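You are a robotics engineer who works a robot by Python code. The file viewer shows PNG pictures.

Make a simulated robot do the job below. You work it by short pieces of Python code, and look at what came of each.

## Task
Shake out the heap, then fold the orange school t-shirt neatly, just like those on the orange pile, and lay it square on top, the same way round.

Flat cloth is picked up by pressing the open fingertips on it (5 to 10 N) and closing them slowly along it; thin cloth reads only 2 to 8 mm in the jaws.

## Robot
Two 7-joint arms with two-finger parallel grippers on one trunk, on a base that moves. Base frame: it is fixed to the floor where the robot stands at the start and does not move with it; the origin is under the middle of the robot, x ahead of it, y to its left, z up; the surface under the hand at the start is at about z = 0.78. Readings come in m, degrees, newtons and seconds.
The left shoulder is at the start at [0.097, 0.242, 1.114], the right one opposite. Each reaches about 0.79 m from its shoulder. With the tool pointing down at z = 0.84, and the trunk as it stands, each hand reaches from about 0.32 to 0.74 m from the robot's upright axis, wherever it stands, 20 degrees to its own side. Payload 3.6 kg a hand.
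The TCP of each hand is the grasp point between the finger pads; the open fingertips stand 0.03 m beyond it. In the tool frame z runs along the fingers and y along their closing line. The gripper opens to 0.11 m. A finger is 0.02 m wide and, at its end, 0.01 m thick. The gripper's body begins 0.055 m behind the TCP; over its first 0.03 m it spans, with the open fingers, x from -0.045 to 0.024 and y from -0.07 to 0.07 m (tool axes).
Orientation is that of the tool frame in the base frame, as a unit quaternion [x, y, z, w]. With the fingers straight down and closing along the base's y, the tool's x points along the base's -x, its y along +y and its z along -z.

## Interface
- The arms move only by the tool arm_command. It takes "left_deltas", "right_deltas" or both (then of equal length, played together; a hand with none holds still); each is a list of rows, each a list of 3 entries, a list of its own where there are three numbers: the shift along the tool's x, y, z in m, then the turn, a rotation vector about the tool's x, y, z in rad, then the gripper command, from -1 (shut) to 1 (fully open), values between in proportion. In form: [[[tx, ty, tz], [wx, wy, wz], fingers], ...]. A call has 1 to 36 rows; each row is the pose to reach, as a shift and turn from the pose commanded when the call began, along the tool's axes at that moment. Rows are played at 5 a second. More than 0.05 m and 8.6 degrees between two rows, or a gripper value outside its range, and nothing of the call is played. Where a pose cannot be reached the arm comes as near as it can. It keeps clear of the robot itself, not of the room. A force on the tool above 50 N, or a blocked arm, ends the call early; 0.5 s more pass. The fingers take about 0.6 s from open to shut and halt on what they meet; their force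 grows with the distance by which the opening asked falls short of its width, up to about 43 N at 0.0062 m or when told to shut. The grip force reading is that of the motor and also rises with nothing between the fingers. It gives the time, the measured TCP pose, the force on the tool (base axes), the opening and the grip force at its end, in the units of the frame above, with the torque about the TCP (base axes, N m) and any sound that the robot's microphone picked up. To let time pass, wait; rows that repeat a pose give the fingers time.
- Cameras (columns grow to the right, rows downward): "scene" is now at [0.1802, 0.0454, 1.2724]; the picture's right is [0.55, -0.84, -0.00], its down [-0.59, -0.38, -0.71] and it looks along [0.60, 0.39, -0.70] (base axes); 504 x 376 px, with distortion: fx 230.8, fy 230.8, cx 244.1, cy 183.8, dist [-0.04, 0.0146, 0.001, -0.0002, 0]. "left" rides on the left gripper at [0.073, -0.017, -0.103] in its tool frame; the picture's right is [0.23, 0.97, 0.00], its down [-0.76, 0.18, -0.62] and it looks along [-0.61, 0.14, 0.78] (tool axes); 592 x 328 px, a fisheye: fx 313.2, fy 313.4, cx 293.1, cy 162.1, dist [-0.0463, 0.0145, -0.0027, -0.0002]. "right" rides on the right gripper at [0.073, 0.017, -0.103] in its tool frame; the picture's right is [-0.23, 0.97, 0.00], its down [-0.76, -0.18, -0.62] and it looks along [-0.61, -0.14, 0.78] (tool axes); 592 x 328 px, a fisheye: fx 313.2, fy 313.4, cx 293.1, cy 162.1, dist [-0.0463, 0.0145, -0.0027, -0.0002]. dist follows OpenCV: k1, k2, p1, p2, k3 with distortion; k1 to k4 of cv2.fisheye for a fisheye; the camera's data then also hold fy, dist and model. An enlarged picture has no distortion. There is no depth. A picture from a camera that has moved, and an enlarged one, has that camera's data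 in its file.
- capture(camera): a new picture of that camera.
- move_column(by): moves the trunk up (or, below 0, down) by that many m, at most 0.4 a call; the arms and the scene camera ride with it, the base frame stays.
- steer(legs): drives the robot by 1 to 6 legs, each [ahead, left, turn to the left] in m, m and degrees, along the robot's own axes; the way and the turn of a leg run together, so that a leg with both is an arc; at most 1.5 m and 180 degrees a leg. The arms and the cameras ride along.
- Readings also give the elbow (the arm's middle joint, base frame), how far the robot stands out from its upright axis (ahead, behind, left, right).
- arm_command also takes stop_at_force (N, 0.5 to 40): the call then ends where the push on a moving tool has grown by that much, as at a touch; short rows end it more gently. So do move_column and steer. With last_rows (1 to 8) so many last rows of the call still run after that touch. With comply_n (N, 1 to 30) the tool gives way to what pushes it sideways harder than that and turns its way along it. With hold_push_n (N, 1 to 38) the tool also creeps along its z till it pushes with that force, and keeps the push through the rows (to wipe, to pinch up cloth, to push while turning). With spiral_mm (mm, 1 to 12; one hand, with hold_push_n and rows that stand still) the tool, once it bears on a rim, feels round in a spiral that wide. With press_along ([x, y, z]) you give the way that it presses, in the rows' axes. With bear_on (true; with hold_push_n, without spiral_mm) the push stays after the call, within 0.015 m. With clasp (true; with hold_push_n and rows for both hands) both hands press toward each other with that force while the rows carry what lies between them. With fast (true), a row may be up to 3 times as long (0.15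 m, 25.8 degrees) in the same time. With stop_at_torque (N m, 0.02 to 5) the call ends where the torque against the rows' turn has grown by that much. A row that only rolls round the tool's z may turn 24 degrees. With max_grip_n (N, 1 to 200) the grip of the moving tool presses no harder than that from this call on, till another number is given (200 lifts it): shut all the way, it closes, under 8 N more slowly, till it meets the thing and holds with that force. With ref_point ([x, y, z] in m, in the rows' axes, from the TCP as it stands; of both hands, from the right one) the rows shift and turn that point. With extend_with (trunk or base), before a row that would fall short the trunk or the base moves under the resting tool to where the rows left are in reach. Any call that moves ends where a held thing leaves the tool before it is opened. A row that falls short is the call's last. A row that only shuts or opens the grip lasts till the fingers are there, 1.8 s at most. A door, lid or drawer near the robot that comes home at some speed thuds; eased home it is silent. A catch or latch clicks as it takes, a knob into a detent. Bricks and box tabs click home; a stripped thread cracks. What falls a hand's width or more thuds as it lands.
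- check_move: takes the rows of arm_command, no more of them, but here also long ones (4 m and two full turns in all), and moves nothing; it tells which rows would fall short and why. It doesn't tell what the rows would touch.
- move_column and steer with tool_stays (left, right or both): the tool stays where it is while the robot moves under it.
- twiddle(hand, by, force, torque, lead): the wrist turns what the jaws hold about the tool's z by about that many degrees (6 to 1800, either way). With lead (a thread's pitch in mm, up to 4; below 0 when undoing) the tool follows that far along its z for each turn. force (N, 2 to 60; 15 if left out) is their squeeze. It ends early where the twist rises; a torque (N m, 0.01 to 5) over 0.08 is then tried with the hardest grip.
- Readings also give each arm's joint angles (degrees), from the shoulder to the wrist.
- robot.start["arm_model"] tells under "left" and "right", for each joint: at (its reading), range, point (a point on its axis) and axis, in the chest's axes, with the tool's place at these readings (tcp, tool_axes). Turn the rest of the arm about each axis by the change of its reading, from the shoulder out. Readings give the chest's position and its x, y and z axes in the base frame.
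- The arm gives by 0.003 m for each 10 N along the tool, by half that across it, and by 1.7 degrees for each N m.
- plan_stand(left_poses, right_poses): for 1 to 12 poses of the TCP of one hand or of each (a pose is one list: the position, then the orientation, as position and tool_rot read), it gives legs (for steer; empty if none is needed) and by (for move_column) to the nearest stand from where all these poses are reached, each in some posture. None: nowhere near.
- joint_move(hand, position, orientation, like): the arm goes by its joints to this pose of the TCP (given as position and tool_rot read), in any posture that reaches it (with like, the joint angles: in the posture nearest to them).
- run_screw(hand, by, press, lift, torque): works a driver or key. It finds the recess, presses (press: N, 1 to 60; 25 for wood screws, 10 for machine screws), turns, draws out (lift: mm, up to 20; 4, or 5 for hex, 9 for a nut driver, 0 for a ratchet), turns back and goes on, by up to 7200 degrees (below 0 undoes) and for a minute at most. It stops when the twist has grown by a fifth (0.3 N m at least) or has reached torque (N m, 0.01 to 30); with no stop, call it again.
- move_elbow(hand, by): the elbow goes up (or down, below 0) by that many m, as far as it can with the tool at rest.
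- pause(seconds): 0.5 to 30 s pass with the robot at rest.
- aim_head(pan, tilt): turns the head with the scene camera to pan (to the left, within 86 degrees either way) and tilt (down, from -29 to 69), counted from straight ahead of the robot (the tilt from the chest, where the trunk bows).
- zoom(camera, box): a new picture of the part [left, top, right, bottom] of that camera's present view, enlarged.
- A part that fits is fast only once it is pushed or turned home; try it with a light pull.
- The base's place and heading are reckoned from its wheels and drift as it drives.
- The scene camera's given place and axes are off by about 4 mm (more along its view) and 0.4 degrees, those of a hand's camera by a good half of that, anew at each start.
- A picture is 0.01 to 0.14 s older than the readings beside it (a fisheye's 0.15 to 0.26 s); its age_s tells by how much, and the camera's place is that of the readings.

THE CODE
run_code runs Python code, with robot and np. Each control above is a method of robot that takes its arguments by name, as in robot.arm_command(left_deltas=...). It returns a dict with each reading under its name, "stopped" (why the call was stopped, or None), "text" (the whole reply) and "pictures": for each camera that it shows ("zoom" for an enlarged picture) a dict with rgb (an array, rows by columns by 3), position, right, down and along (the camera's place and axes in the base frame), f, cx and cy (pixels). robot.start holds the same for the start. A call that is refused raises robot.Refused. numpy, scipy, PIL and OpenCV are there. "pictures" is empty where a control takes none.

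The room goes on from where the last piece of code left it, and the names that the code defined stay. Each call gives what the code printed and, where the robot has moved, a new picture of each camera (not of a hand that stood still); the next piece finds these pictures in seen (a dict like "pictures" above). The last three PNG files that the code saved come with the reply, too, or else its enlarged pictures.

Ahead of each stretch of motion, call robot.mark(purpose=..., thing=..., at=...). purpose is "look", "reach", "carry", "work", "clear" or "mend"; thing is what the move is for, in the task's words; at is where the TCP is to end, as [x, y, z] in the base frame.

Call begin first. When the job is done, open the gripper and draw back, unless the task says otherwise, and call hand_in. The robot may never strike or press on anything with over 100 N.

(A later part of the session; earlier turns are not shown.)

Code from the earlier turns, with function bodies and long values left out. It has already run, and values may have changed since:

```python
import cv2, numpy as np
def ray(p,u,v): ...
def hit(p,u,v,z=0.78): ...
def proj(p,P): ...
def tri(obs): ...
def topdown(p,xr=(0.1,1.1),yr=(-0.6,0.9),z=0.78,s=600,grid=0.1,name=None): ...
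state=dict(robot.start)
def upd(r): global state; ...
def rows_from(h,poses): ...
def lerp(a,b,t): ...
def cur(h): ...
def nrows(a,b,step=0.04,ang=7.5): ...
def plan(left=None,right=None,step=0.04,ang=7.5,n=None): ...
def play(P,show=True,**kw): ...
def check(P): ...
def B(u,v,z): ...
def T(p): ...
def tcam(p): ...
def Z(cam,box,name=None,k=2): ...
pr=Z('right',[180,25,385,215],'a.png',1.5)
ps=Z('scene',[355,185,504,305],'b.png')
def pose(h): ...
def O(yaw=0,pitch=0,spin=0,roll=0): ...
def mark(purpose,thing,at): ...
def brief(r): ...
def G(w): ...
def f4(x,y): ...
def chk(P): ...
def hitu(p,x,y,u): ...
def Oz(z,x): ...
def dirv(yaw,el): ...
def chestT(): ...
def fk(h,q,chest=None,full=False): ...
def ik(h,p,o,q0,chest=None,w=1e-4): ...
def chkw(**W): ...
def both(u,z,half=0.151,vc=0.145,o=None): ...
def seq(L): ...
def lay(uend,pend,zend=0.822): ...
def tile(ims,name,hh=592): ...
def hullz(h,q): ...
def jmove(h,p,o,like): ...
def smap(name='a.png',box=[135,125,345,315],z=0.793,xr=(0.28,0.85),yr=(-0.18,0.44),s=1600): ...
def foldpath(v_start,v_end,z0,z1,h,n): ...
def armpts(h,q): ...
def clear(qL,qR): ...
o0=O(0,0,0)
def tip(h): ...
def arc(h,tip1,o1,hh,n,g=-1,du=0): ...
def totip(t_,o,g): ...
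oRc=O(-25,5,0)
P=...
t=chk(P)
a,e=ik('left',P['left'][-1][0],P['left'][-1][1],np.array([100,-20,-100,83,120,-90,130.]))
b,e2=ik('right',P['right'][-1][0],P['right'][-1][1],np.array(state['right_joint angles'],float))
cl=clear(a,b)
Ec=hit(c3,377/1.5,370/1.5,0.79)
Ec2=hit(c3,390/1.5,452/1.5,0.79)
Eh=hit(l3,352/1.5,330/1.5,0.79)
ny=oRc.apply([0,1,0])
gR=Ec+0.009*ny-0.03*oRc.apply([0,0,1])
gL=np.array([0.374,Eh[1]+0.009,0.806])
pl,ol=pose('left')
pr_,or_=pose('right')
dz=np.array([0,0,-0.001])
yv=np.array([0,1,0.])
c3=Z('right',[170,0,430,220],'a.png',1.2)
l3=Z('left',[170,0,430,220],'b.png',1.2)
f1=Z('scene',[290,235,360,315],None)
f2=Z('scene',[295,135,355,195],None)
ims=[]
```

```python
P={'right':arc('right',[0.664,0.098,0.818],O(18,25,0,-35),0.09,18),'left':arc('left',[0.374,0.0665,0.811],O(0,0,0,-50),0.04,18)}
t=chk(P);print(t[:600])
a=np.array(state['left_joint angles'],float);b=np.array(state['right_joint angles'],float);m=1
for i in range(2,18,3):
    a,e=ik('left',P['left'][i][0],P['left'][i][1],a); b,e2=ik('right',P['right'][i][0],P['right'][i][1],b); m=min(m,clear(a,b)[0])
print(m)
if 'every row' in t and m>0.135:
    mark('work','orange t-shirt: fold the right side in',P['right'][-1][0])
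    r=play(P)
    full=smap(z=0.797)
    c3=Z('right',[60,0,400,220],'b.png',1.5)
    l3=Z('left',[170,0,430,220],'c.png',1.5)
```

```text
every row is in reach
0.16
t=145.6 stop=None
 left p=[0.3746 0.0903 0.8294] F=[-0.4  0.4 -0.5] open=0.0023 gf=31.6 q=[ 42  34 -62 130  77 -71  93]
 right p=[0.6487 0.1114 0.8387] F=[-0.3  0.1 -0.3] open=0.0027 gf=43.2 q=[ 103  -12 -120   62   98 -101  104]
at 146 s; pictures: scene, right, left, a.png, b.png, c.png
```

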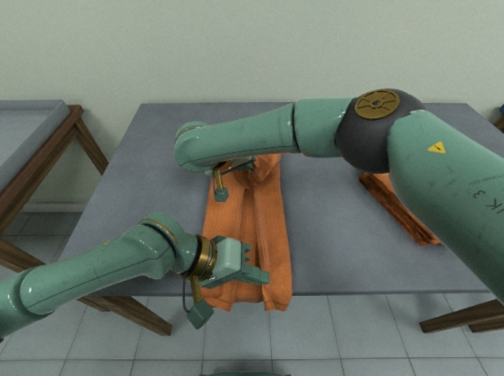

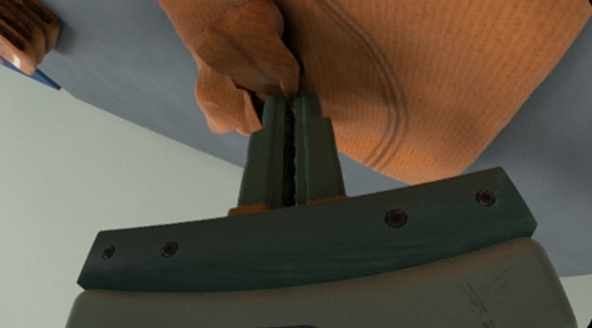

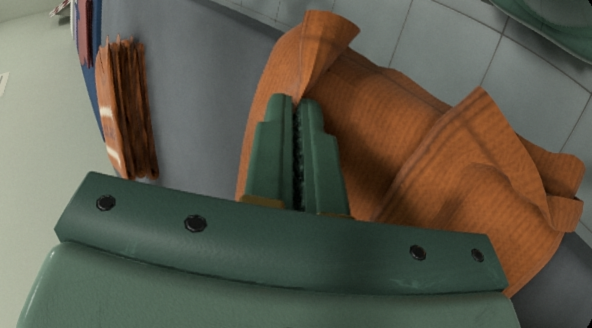

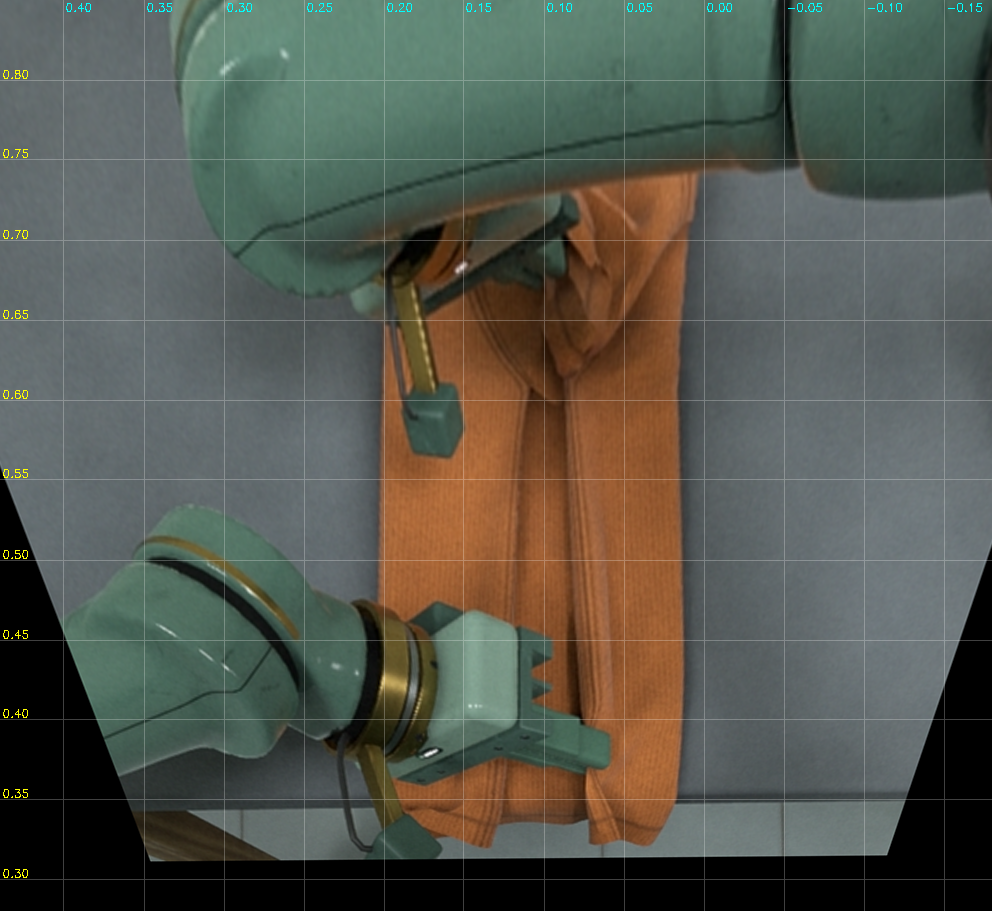

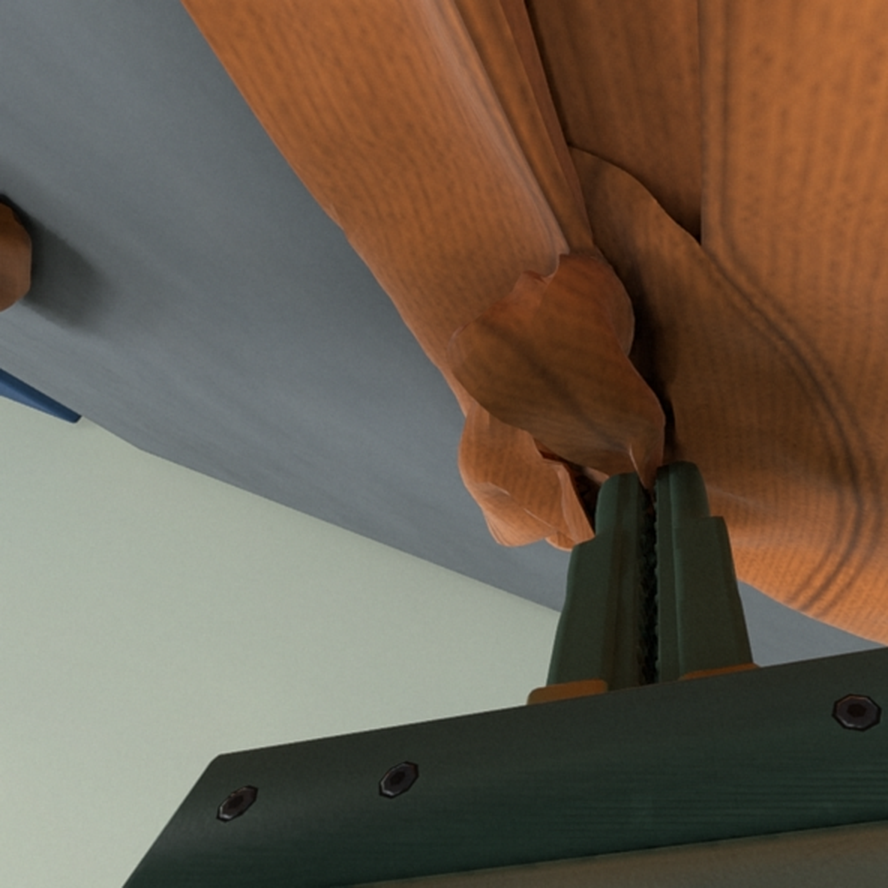

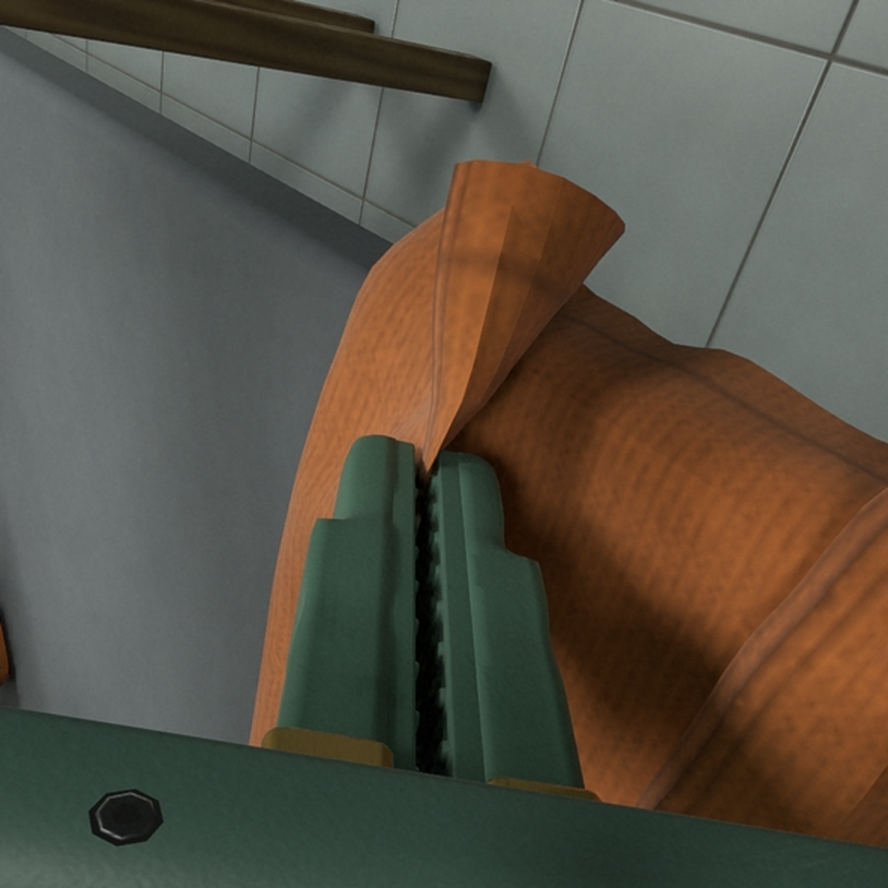

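```python
pl,ol=pose('left');pr_,or_=pose('right')
WR=[totip([0.668,0.105,0.818],or_,-1),totip([0.668,0.105,0.82],or_,G(0.018)),totip([0.668,0.15,0.822],O(18,25,0,-10),G(0.018)),totip([0.66,0.14,0.88],O(10,20,0,0),G(0.03)),totip([0.62,-0.04,0.92],O(0,10,0,0),G(0.04))]
WL=[totip([0.374,0.069,0.811],ol,-1),totip([0.374,0.067,0.814],ol,G(0.018)),totip([0.368,0.112,0.814],O(0,0,0,-38),G(0.018)),totip([0.385,0.15,0.86],O(0,0,0,-25),G(0.03)),totip([0.52,0.30,0.90],O(0,0,0,0),G(0.04))]
P=plan(left=WL,right=WR,step=[0.02,0.02,0.015,0.03,0.045],ang=7)
t=chk(P);print(len(P['left']),t[:500])
if 'every row' in t:
    mark('clear','orange t-shirt, right fold',WR[-1][0])
    r=play(P)
    full=smap(z=0.797)
    c4=Z('scene',[205,135,305,210],'b.png')
    c3=Z('right',[300,0,590,200],'c.png',1.6)
```

```text
14 every row is in reach
t=149.6 stop=None
 left p=[0.5183 0.3009 0.9284] F=[ 0.1 -0.  -0.1] open=0.0383 gf=0.0 q=[  91   44  -74  112  128 -124  109]
 right p=[ 0.6154 -0.0394  0.9503] F=[ 0.1  0.2 -0.2] open=0.0383 gf=0.1 q=[ 114   32 -102   94  119  -94   90]
at 150 s; pictures: scene, right, left, a.png, b.png, c.png
```

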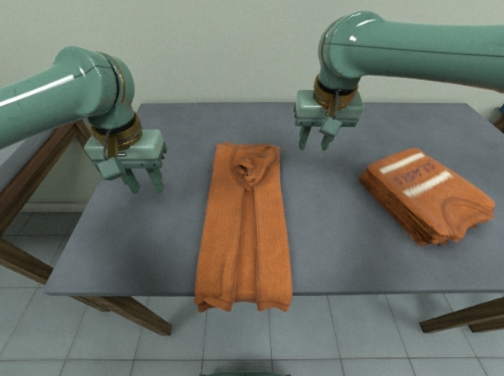

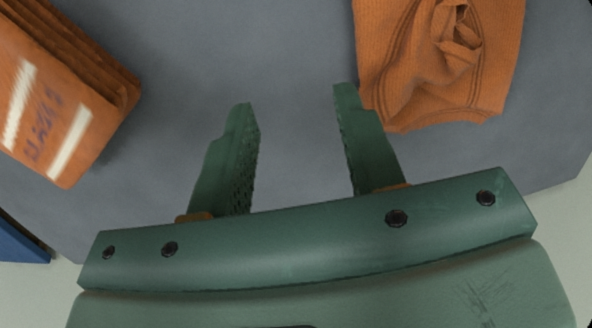

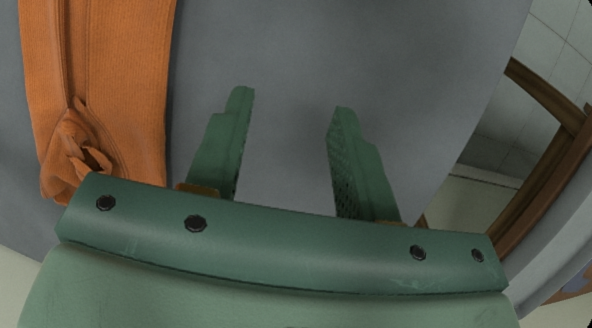

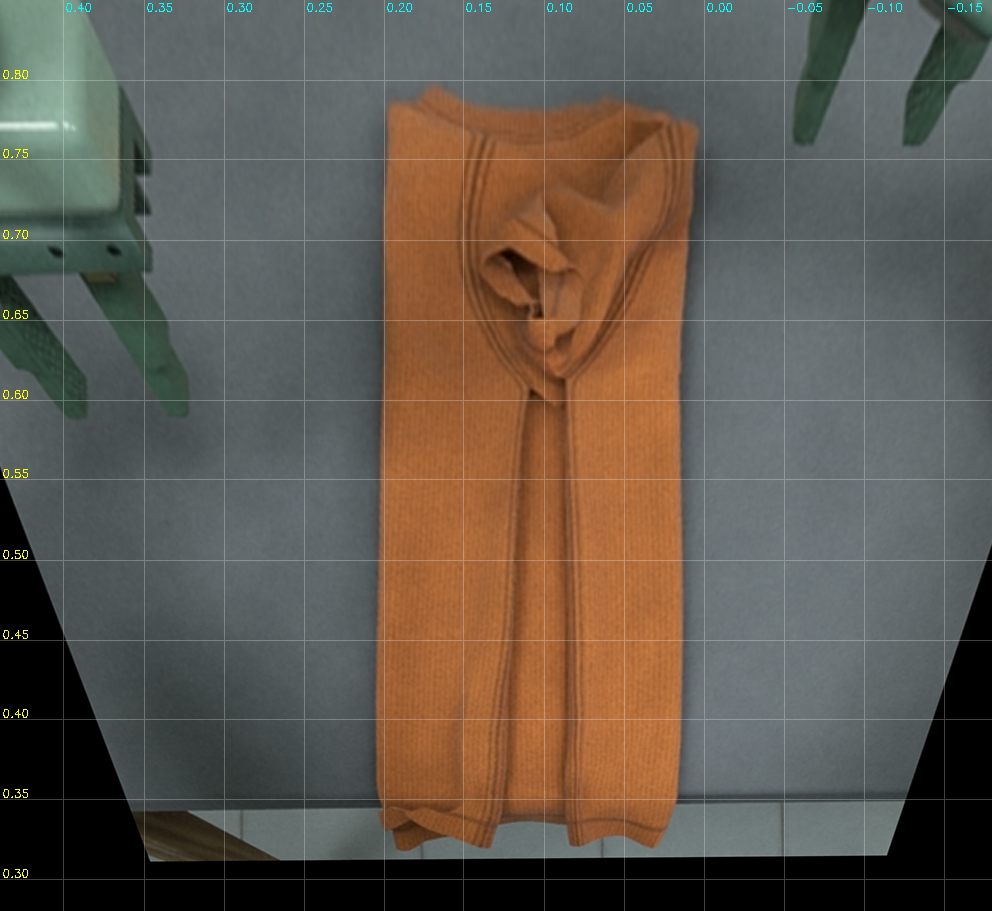

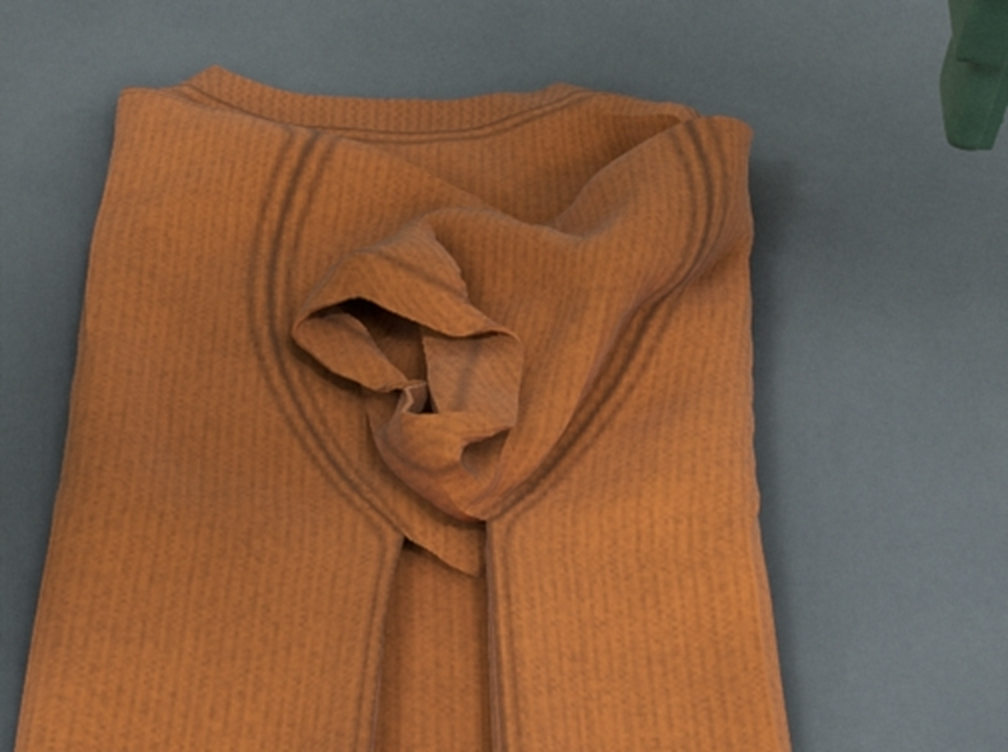

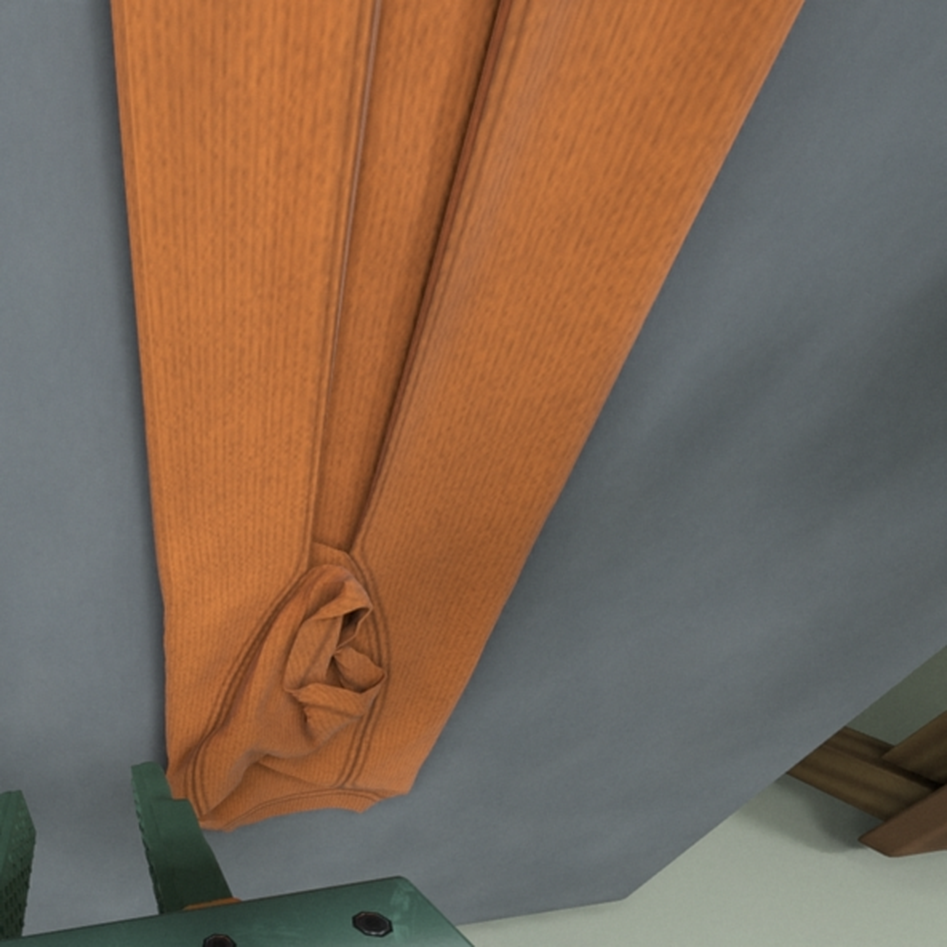

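```python
d1=Z('scene',[225,145,275,195],'a.png')
d2=Z('right',[415,0,505,85],'b.png',1.5)
d3=Z('left',[35,85,135,195],'c.png',1.5)
```

```text
at 150 s; pictures: a.png, b.png, c.png
```

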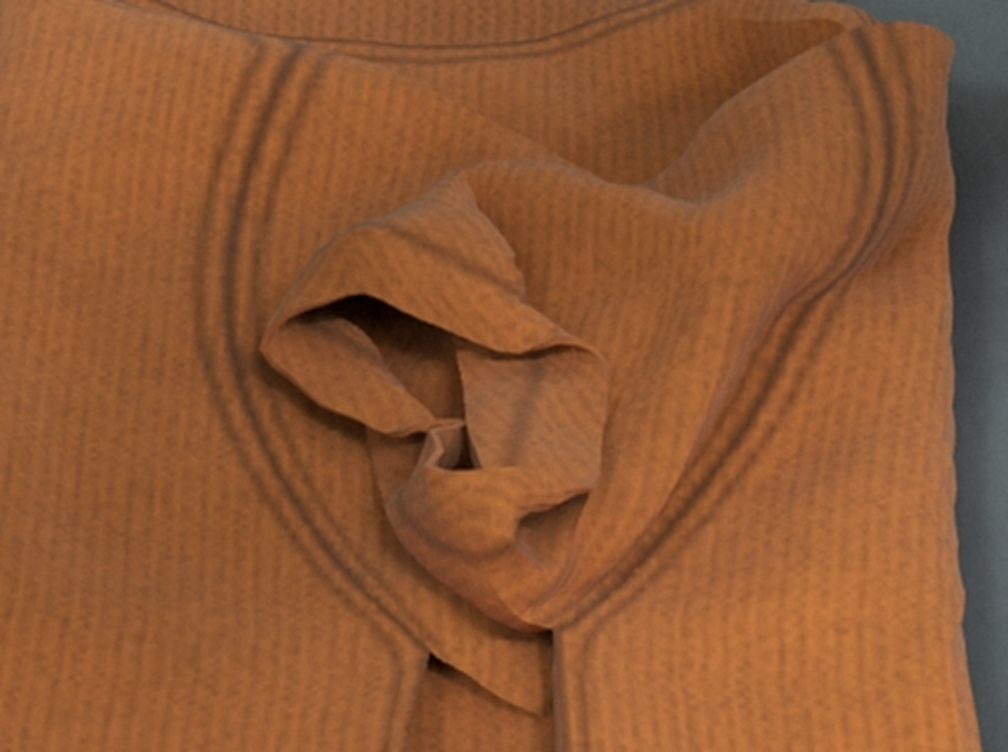

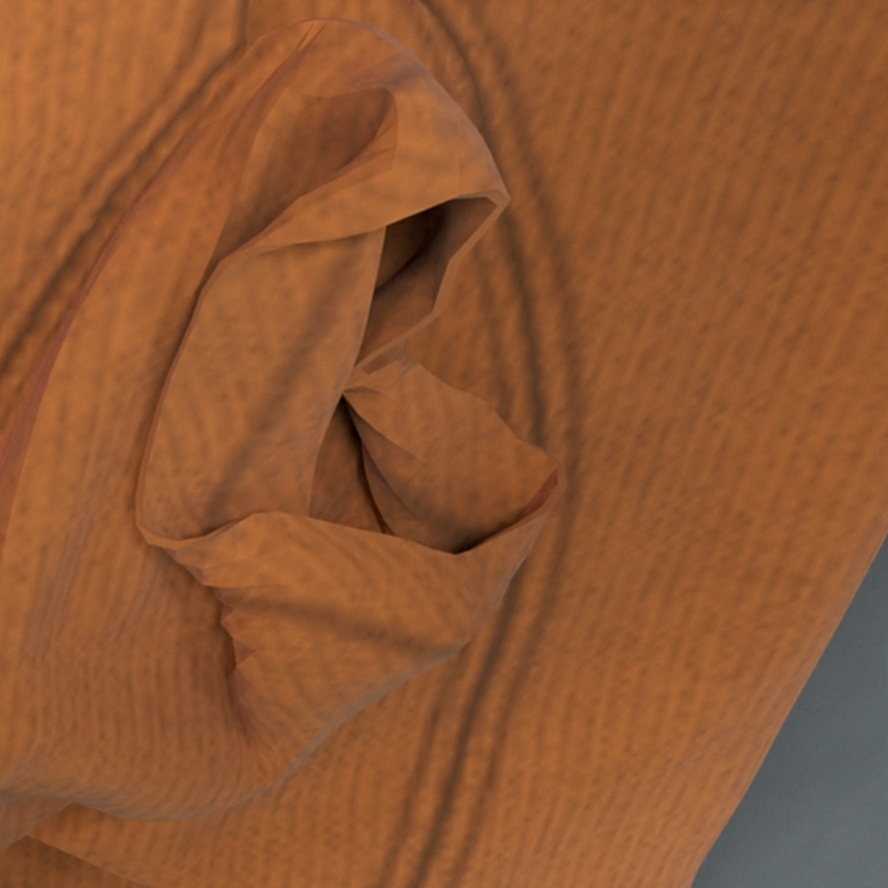

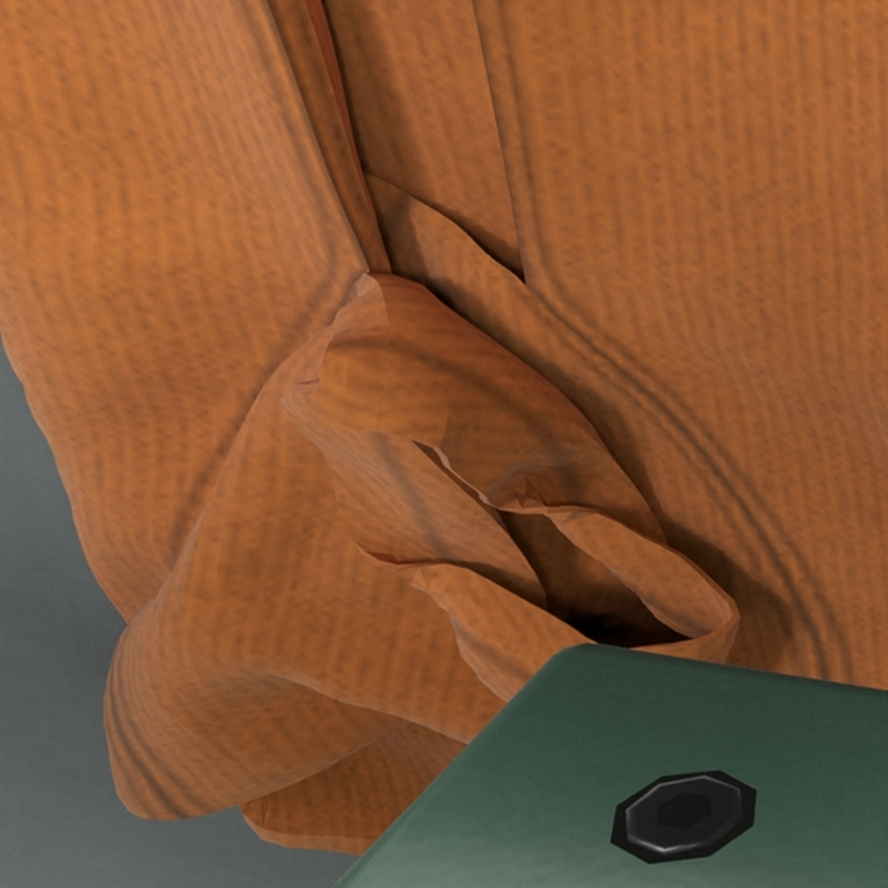

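```python
print('top corner',tri([(d1,262/2,347/2),(d2,557/1.5,465/1.5),(d3,738/1.5,610/1.5)]))
print('front far edge',tri([(d1,362/2,296/2),(d2,452/1.5,553/1.5)]))
print('front mid',tri([(d1,505/2,352/2),(d2,270/1.5,512/1.5)]))
print('front turned corner',tri([(d1,600/2,350/2),(d2,142/1.5,535/1.5),(d3,357/1.5,545/1.5)]))
print('front turned near',tri([(d1,597/2,485/2),(d2,215/1.5,268/1.5)]))
print('under corner',tri([(d1,428/2,468/2),(d2,507/1.5,197/1.5),(d3,440/1.5,452/1.5)]))
print('pinch',tri([(d1,462/2,420/2),(d2,345/1.5,385/1.5),(d3,488/1.5,503/1.5)]))
print('pit R',tri([(d1,553/2,630/2),(d3,368/1.5,272/1.5)]))
print('pit L',tri([(d1,428/2,653/2),(d3,525/1.5,283/1.5)]))
```

```text
top corner (array([0.6663, 0.1379, 0.8086]), array([0.0022, 0.0035, 0.0014]))
front far edge (array([0.6682, 0.1195, 0.8195]), array([0.0025, 0.0025]))
front mid (array([0.6561, 0.0939, 0.8185]), array([0.0021, 0.0021]))
front turned corner (array([0.657 , 0.0778, 0.818 ]), array([0.002 , 0.0034, 0.0015]))
front turned near (array([0.6201, 0.0786, 0.8241]), array([0.0019, 0.0019]))
under corner (array([0.6204, 0.1082, 0.8286]), array([0.001 , 0.0035, 0.0025]))
pinch (array([0.6436, 0.1019, 0.8152]), array([0.0013, 0.0027, 0.0014]))
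pit R (array([0.6065, 0.0868, 0.8049]), array([0.0004, 0.0004]))
pit L (array([0.6062, 0.1081, 0.7991]), array([0.0006, 0.0006]))
at 150 s; pictures: none, as the robot has not moved
```

```python
oC=O(15,5,0,-38); zt=oC.apply([0,0,1]); tc=np.array([0.666,0.127,0.811])
P=plan(left=[totip(tc-0.05*zt,oC,G(0.03)),totip(tc,oC,G(0.03))],step=[0.04,0.017],ang=8)
t=chk(P);print(len(P['left']),t[:500])
a,e=ik('left',P['left'][-1][0],oC,np.array(state['left_joint angles'],float));print(clear(a,np.array(state['right_joint angles'],float)),hullz('left',a))
if 'every row' in t:
    mark('reach','orange t-shirt, right cuff',P['left'][-1][0])
    r=play(P)
    l3=Z('left',[190,0,410,200],'a.png',1.5)
    d2=Z('right',[415,0,525,95],'b.png',1.5)
```

```text
9 every row is in reach
(np.float64(0.222), array([0.6592, 0.1443, 0.8346]), array([ 0.6152, -0.0399,  0.951 ])) (array([0.6592, 0.1443, 0.8346]), array([0.6607, 0.1541, 0.7895]))
t=152.4 stop=None
 left p=[0.6591 0.1444 0.8346] F=[-0.4  0.4 -0.2] open=0.0313 gf=0.1 q=[ 65  19 -53  77  90 -79  76]
 right p=[ 0.6154 -0.0395  0.9501] F=[-0.1 -0.1 -0.1] open=0.0383 gf=0.1 q=[ 115   32 -103   94  119  -93   90]
at 152 s; pictures: scene, left, a.png, b.png
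```

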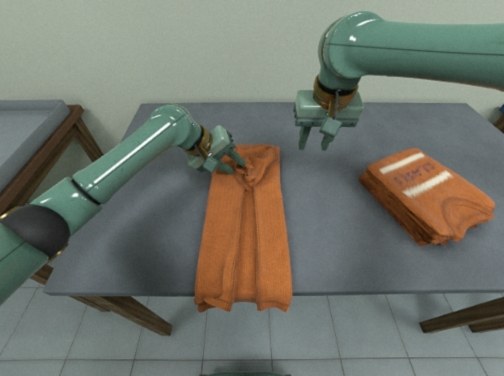

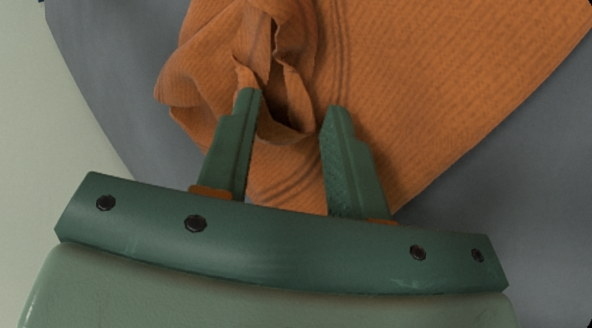

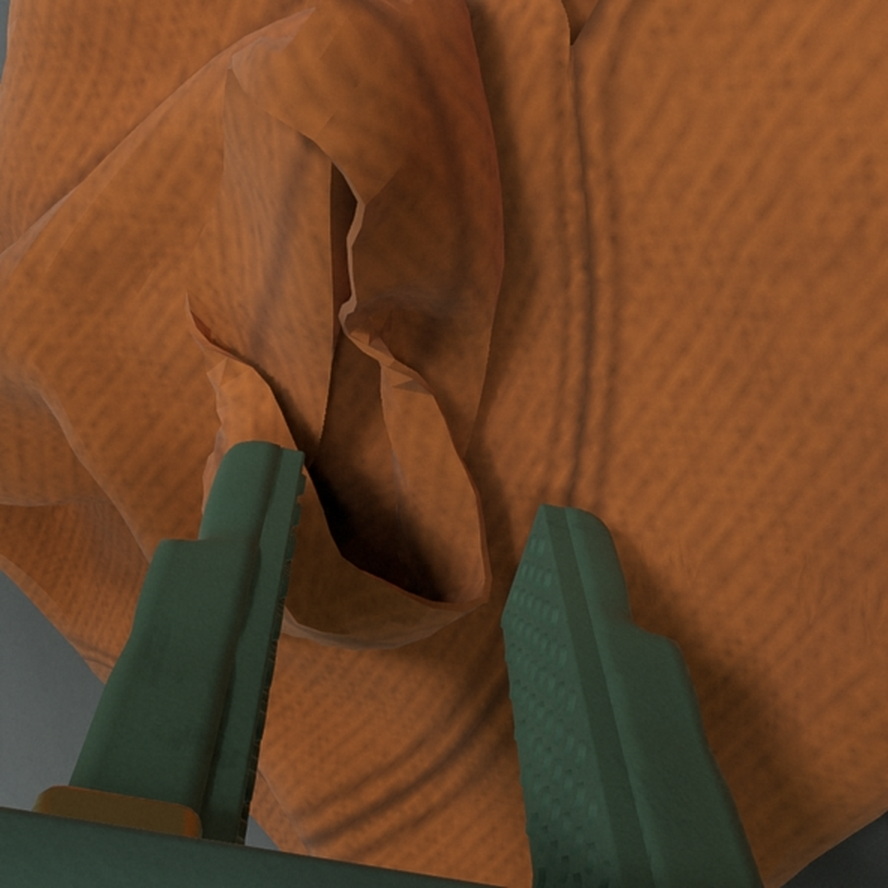

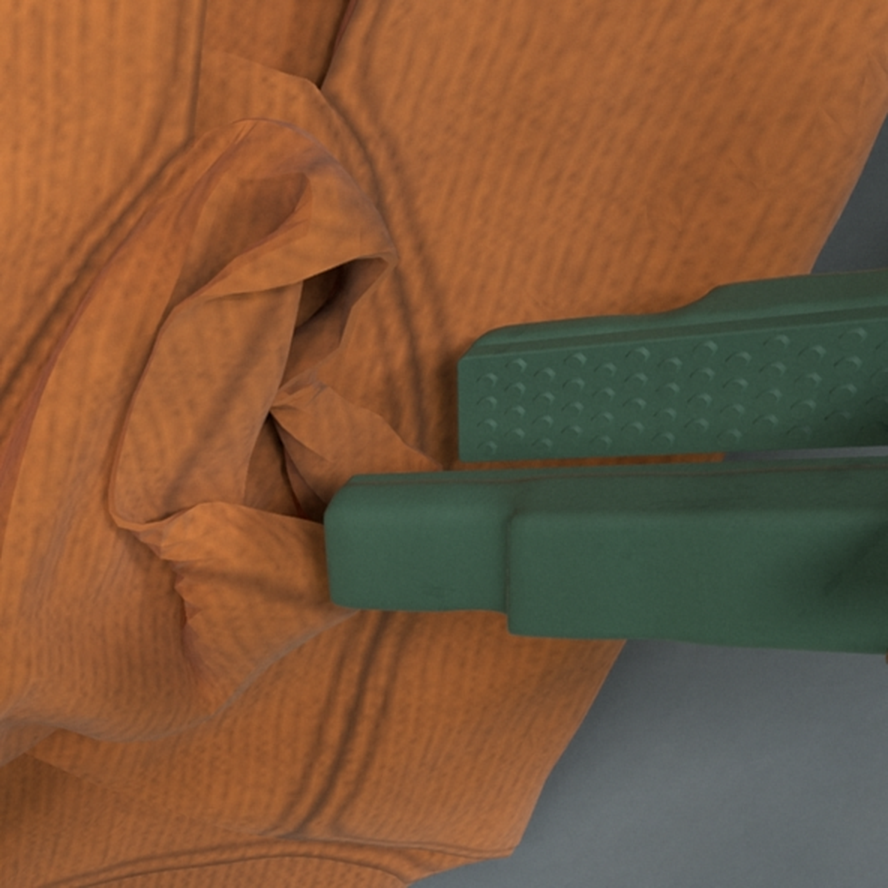

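```python
X,e=tri([(d1,262/2,347/2),(l3,488/1.5,595/1.5)]);print(X,e)
p,o=pose('left');print(o.inv().apply(X-p))
tc2=tc+np.array([0.008,-0.012,-0.002])
r=play(plan(left=[totip(tc2,oC,G(0.03)),totip(tc2,oC,G(0.018)),totip(tc2,oC,-1)],step=0.008))
l3=Z('left',[190,0,410,200],'a.png',1.2)
if r['left_opening']>0.001:
    mark('work','orange t-shirt, right sleeve: smooth flat',[0.69,0.175,0.84])
    r=play(plan(left=[totip([0.68,0.125,0.822],oC,-1),totip([0.70,0.152,0.818],oC,-1)],step=0.01))
    l4=Z('left',[130,0,410,200],'b.png',1.5)
    d2=Z('right',[370,0,540,140],'c.png',1.5)
```

```text
[0.6693 0.1389 0.8076] [0.0005 0.0005]
[-0.0061  0.0108  0.0266]
t=163.3 stop=None
 left p=[0.6669 0.1321 0.8331] F=[-0.4  0.1  0.1] open=0.0020 gf=18.6 q=[ 66  16 -53  74  89 -78  75]
 right p=[ 0.6154 -0.0395  0.9501] F=[0. 0. 0.] open=0.0383 gf=0.0 q=[ 115   32 -103   94  119  -93   90]
t=165.0 stop=None
 left p=[0.6936 0.169  0.8416] F=[-0.3  0.1 -0.2] open=0.0020 gf=18.9 q=[ 69  17 -50  67  94 -81  68]
 right p=[ 0.6155 -0.0395  0.9501] F=[-0.1  0.1 -0.1] open=0.0383 gf=0.1 q=[ 115   32 -103   94  119  -93   90]
at 165 s; pictures: scene, left, a.png, b.png, c.png
```

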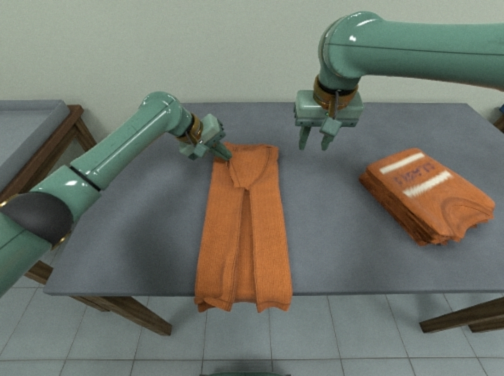

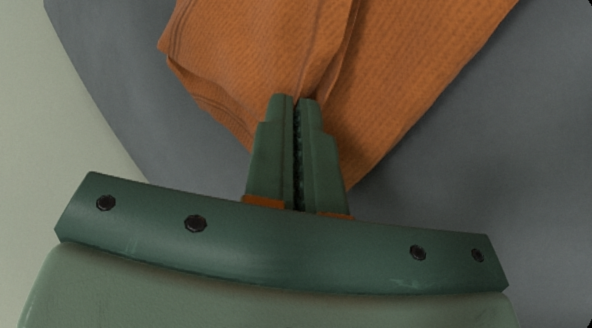

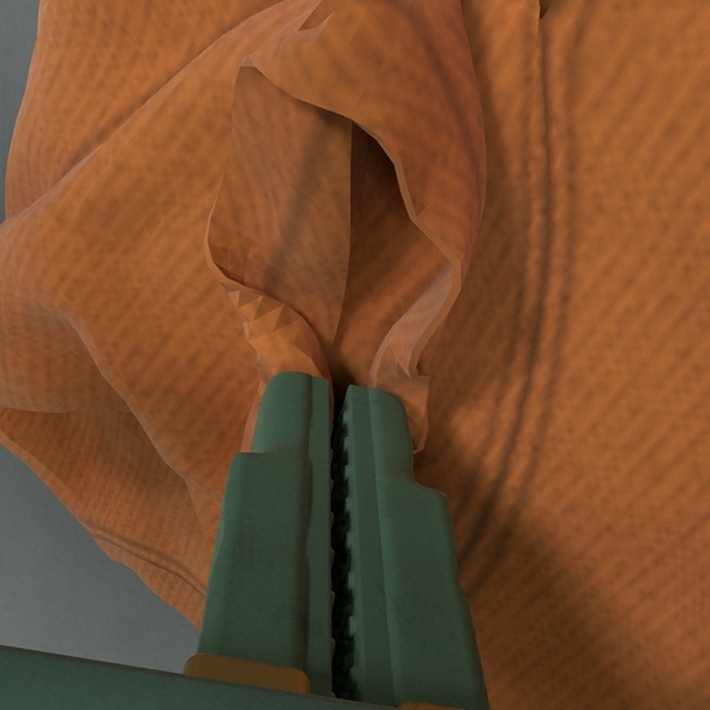

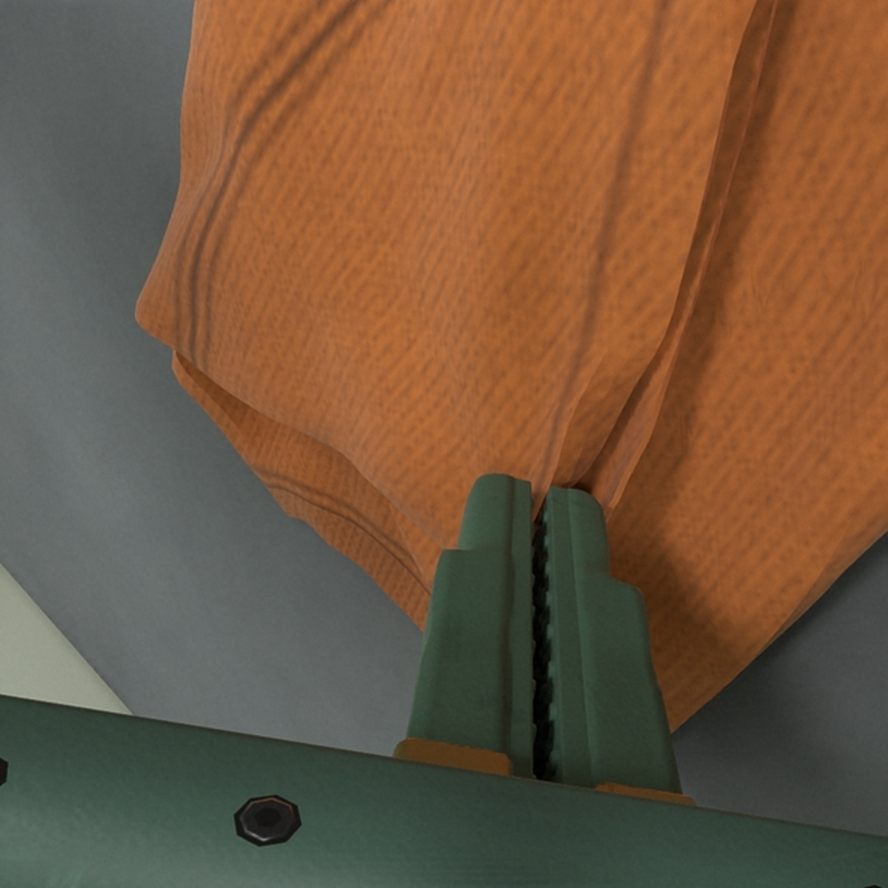

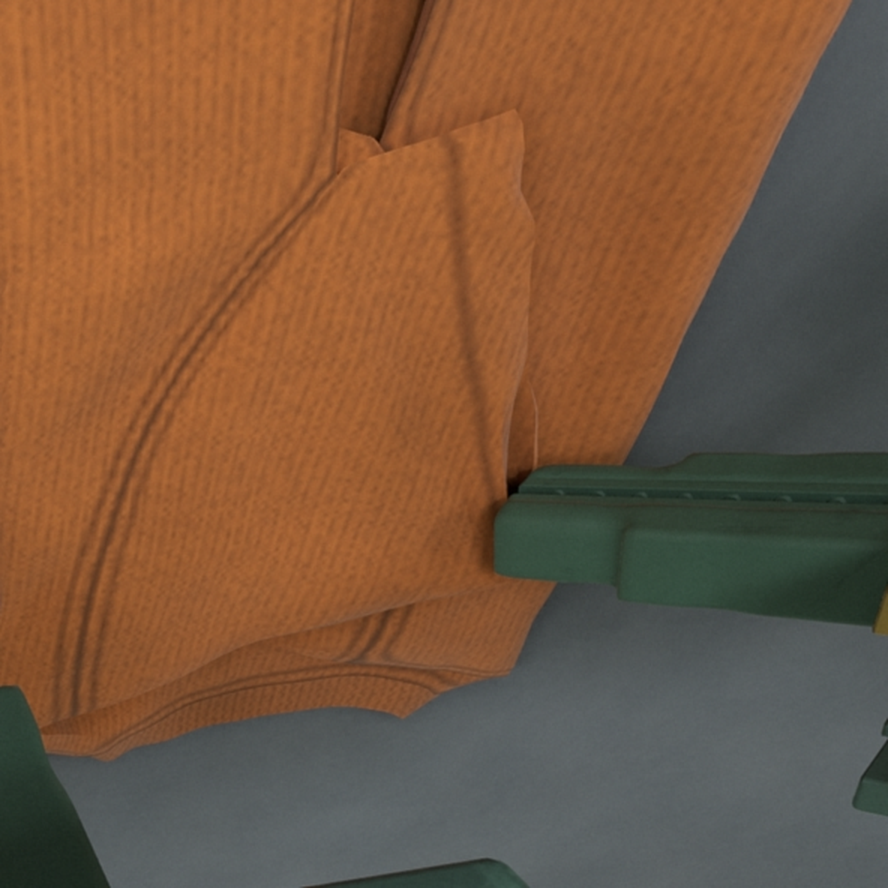

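```python
t1=np.array([0.689,0.161,0.811])
P=plan(left=[totip(t1,oC,-1),totip(t1+[0,0,0.002],oC,G(0.016)),totip(t1+[0,0.03,0.012],oC,G(0.02)),totip([0.64,0.27,0.90],O(0,10,0,-10),G(0.04))],step=[0.008,0.01,0.02,0.04])
mark('clear','orange t-shirt, right sleeve',P['left'][-1][0])
r=play(P)
full=smap(z=0.797)
c4=Z('scene',[205,135,305,210],'b.png')
c5=Z('scene',[188,270,298,320],'c.png')
```

```text
t=168.5 stop=None
 left p=[0.6344 0.2748 0.9295] F=[-0.1  0.  -0.2] open=0.0400 gf=0.1 q=[  83   34  -61   90  110 -114   86]
 right p=[ 0.6154 -0.0395  0.9502] F=[ 0.   0.1 -0.2] open=0.0383 gf=0.1 q=[ 115   32 -103   94  119  -93   90]
at 169 s; pictures: scene, left, a.png, b.png, c.png
```

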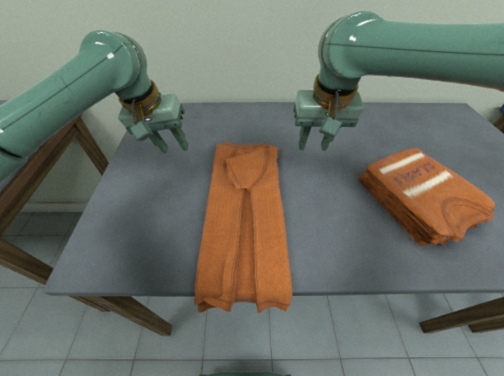

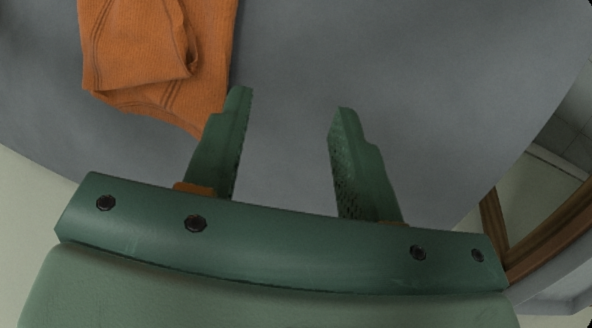

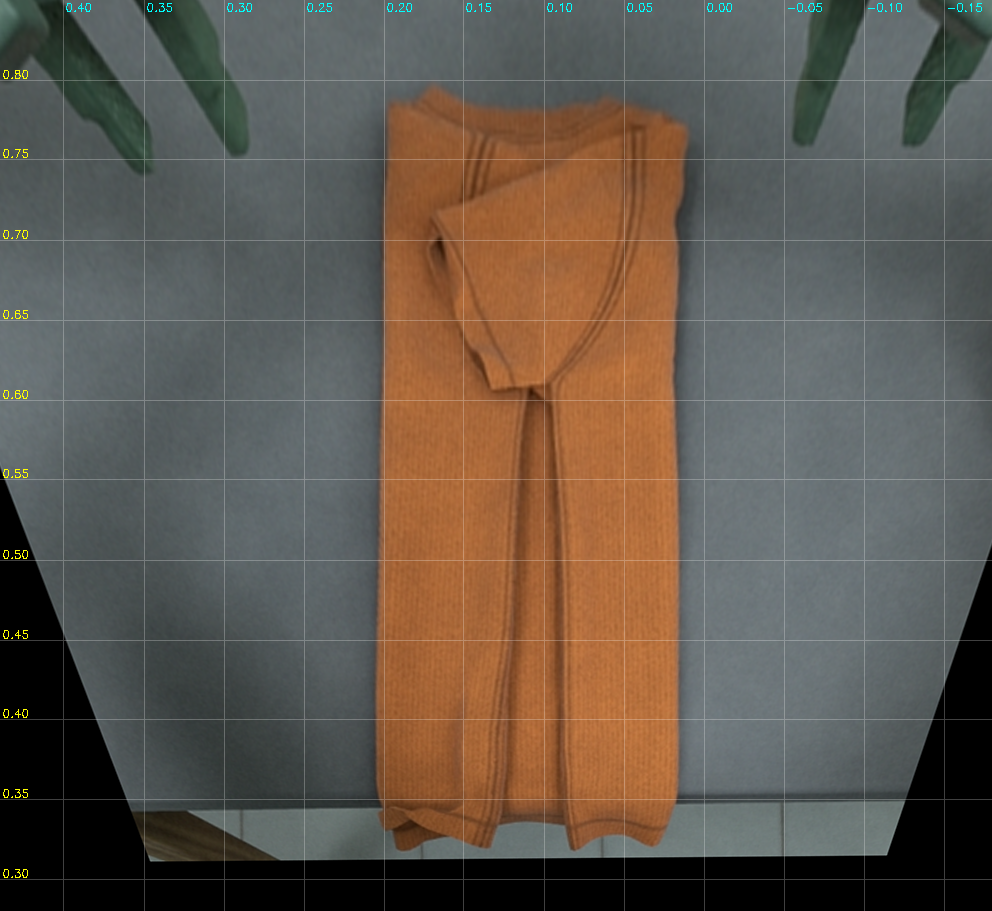

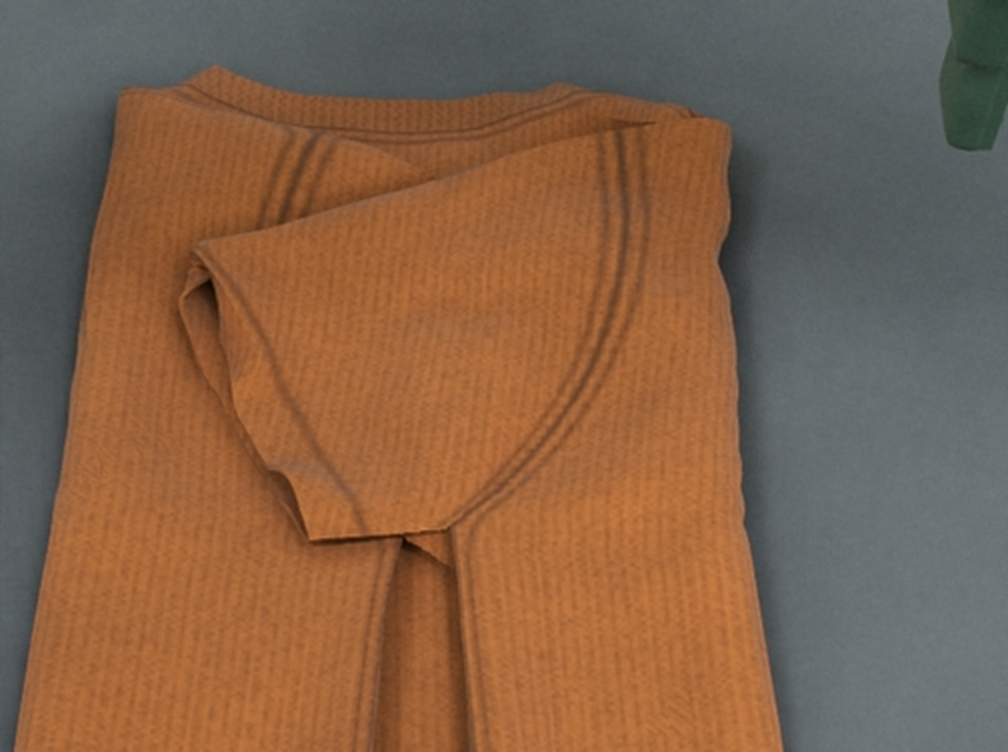

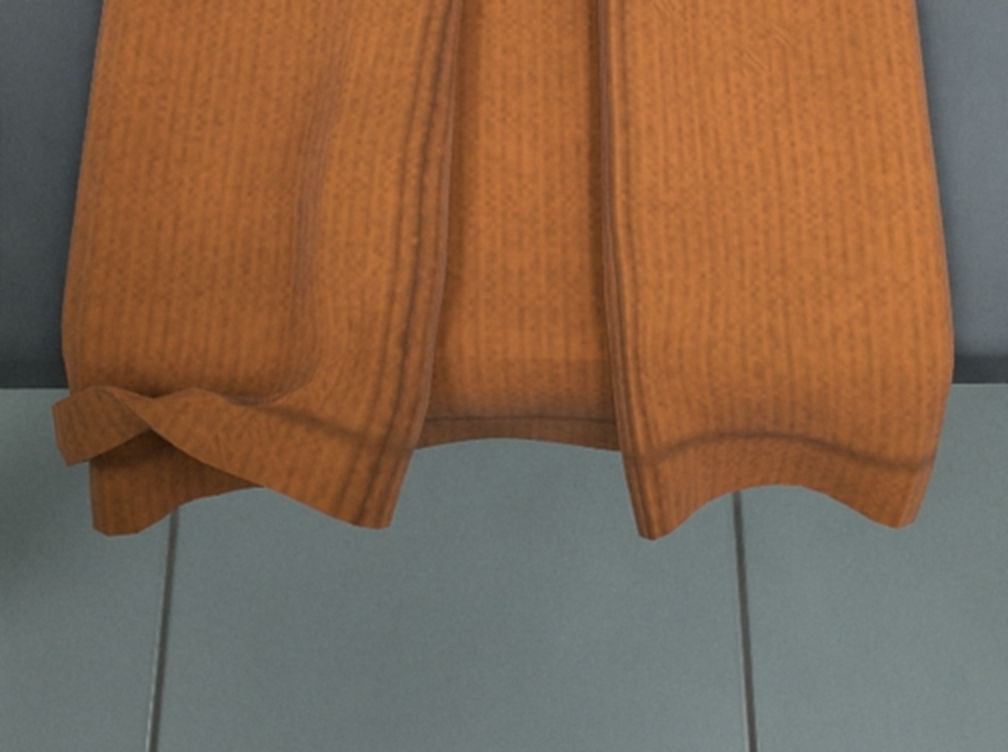

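```python
M=dict(neckL=((808,665),(277,153)),neckR=((988,527),(57,375)),shL=((645,638),(470,150)),hemL=((622,675),(478,110)),s1a_near=((222,226),(732,578)),s1a_far=((193,193),(750,610)),s1b_far=((452,86),(420,795)),s1b_near=((474,110),(403,770)),botL=((521,715),(499,86)),botneck=((700,710),(328,130)),foldL=((108,190),(818,600)),nfront=((692,462),(285,425)))
PM={}
for k,(a_,b_) in M.items():
    X,e=tri([(ps,a_[0]/2,a_[1]/2),(pr,b_[0]/1.5,b_[1]/1.5)]);PM[k]=X;print(k,X,e.round(4))
print('neck w',np.linalg.norm(PM['neckL']-PM['neckR']),'stripe',np.linalg.norm(PM['s1a_far']-PM['s1b_far']))
ps2=Z('scene',[352,140,500,252],None)
topdown(ps2,xr=(0.40,0.76),yr=(-0.51,-0.15),z=0.842,s=2500,grid=0.05,name='a.png')
topdown(pr,xr=(0.40,0.76),yr=(-0.51,-0.15),z=0.842,s=2500,grid=0.05,name='b.png');
```

```text
neckL [ 0.4376 -0.332   0.8485] [0.0021 0.0021]
neckR [ 0.4797 -0.4141  0.8579] [0.0005 0.0005]
shL [ 0.4438 -0.2809  0.8564] [0. 0.]
hemL [ 0.438  -0.2774  0.844 ] [0.0003 0.0003]
s1a_near [ 0.6009 -0.2265  0.8567] [0.0031 0.0031]
s1a_far [ 0.616  -0.2218  0.8576] [0.0039 0.0039]
s1b_far [ 0.6726 -0.3534  0.8635] [0.0036 0.0036]
s1b_near [ 0.6608 -0.357   0.861 ] [0.0037 0.0037]
botL [ 0.4436 -0.2726  0.8022] [0.0006 0.0006]
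botneck [ 0.4423 -0.3243  0.8108] [0.0004 0.0004]
foldL [ 0.6269 -0.1967  0.846 ] [0.0046 0.0046]
nfront [ 0.5193 -0.3613  0.8342] [0.0015 0.0015]
neck w 0.09274220293981279 stripe 0.1434101002632535
at 169 s; pictures: a.png, b.png
```

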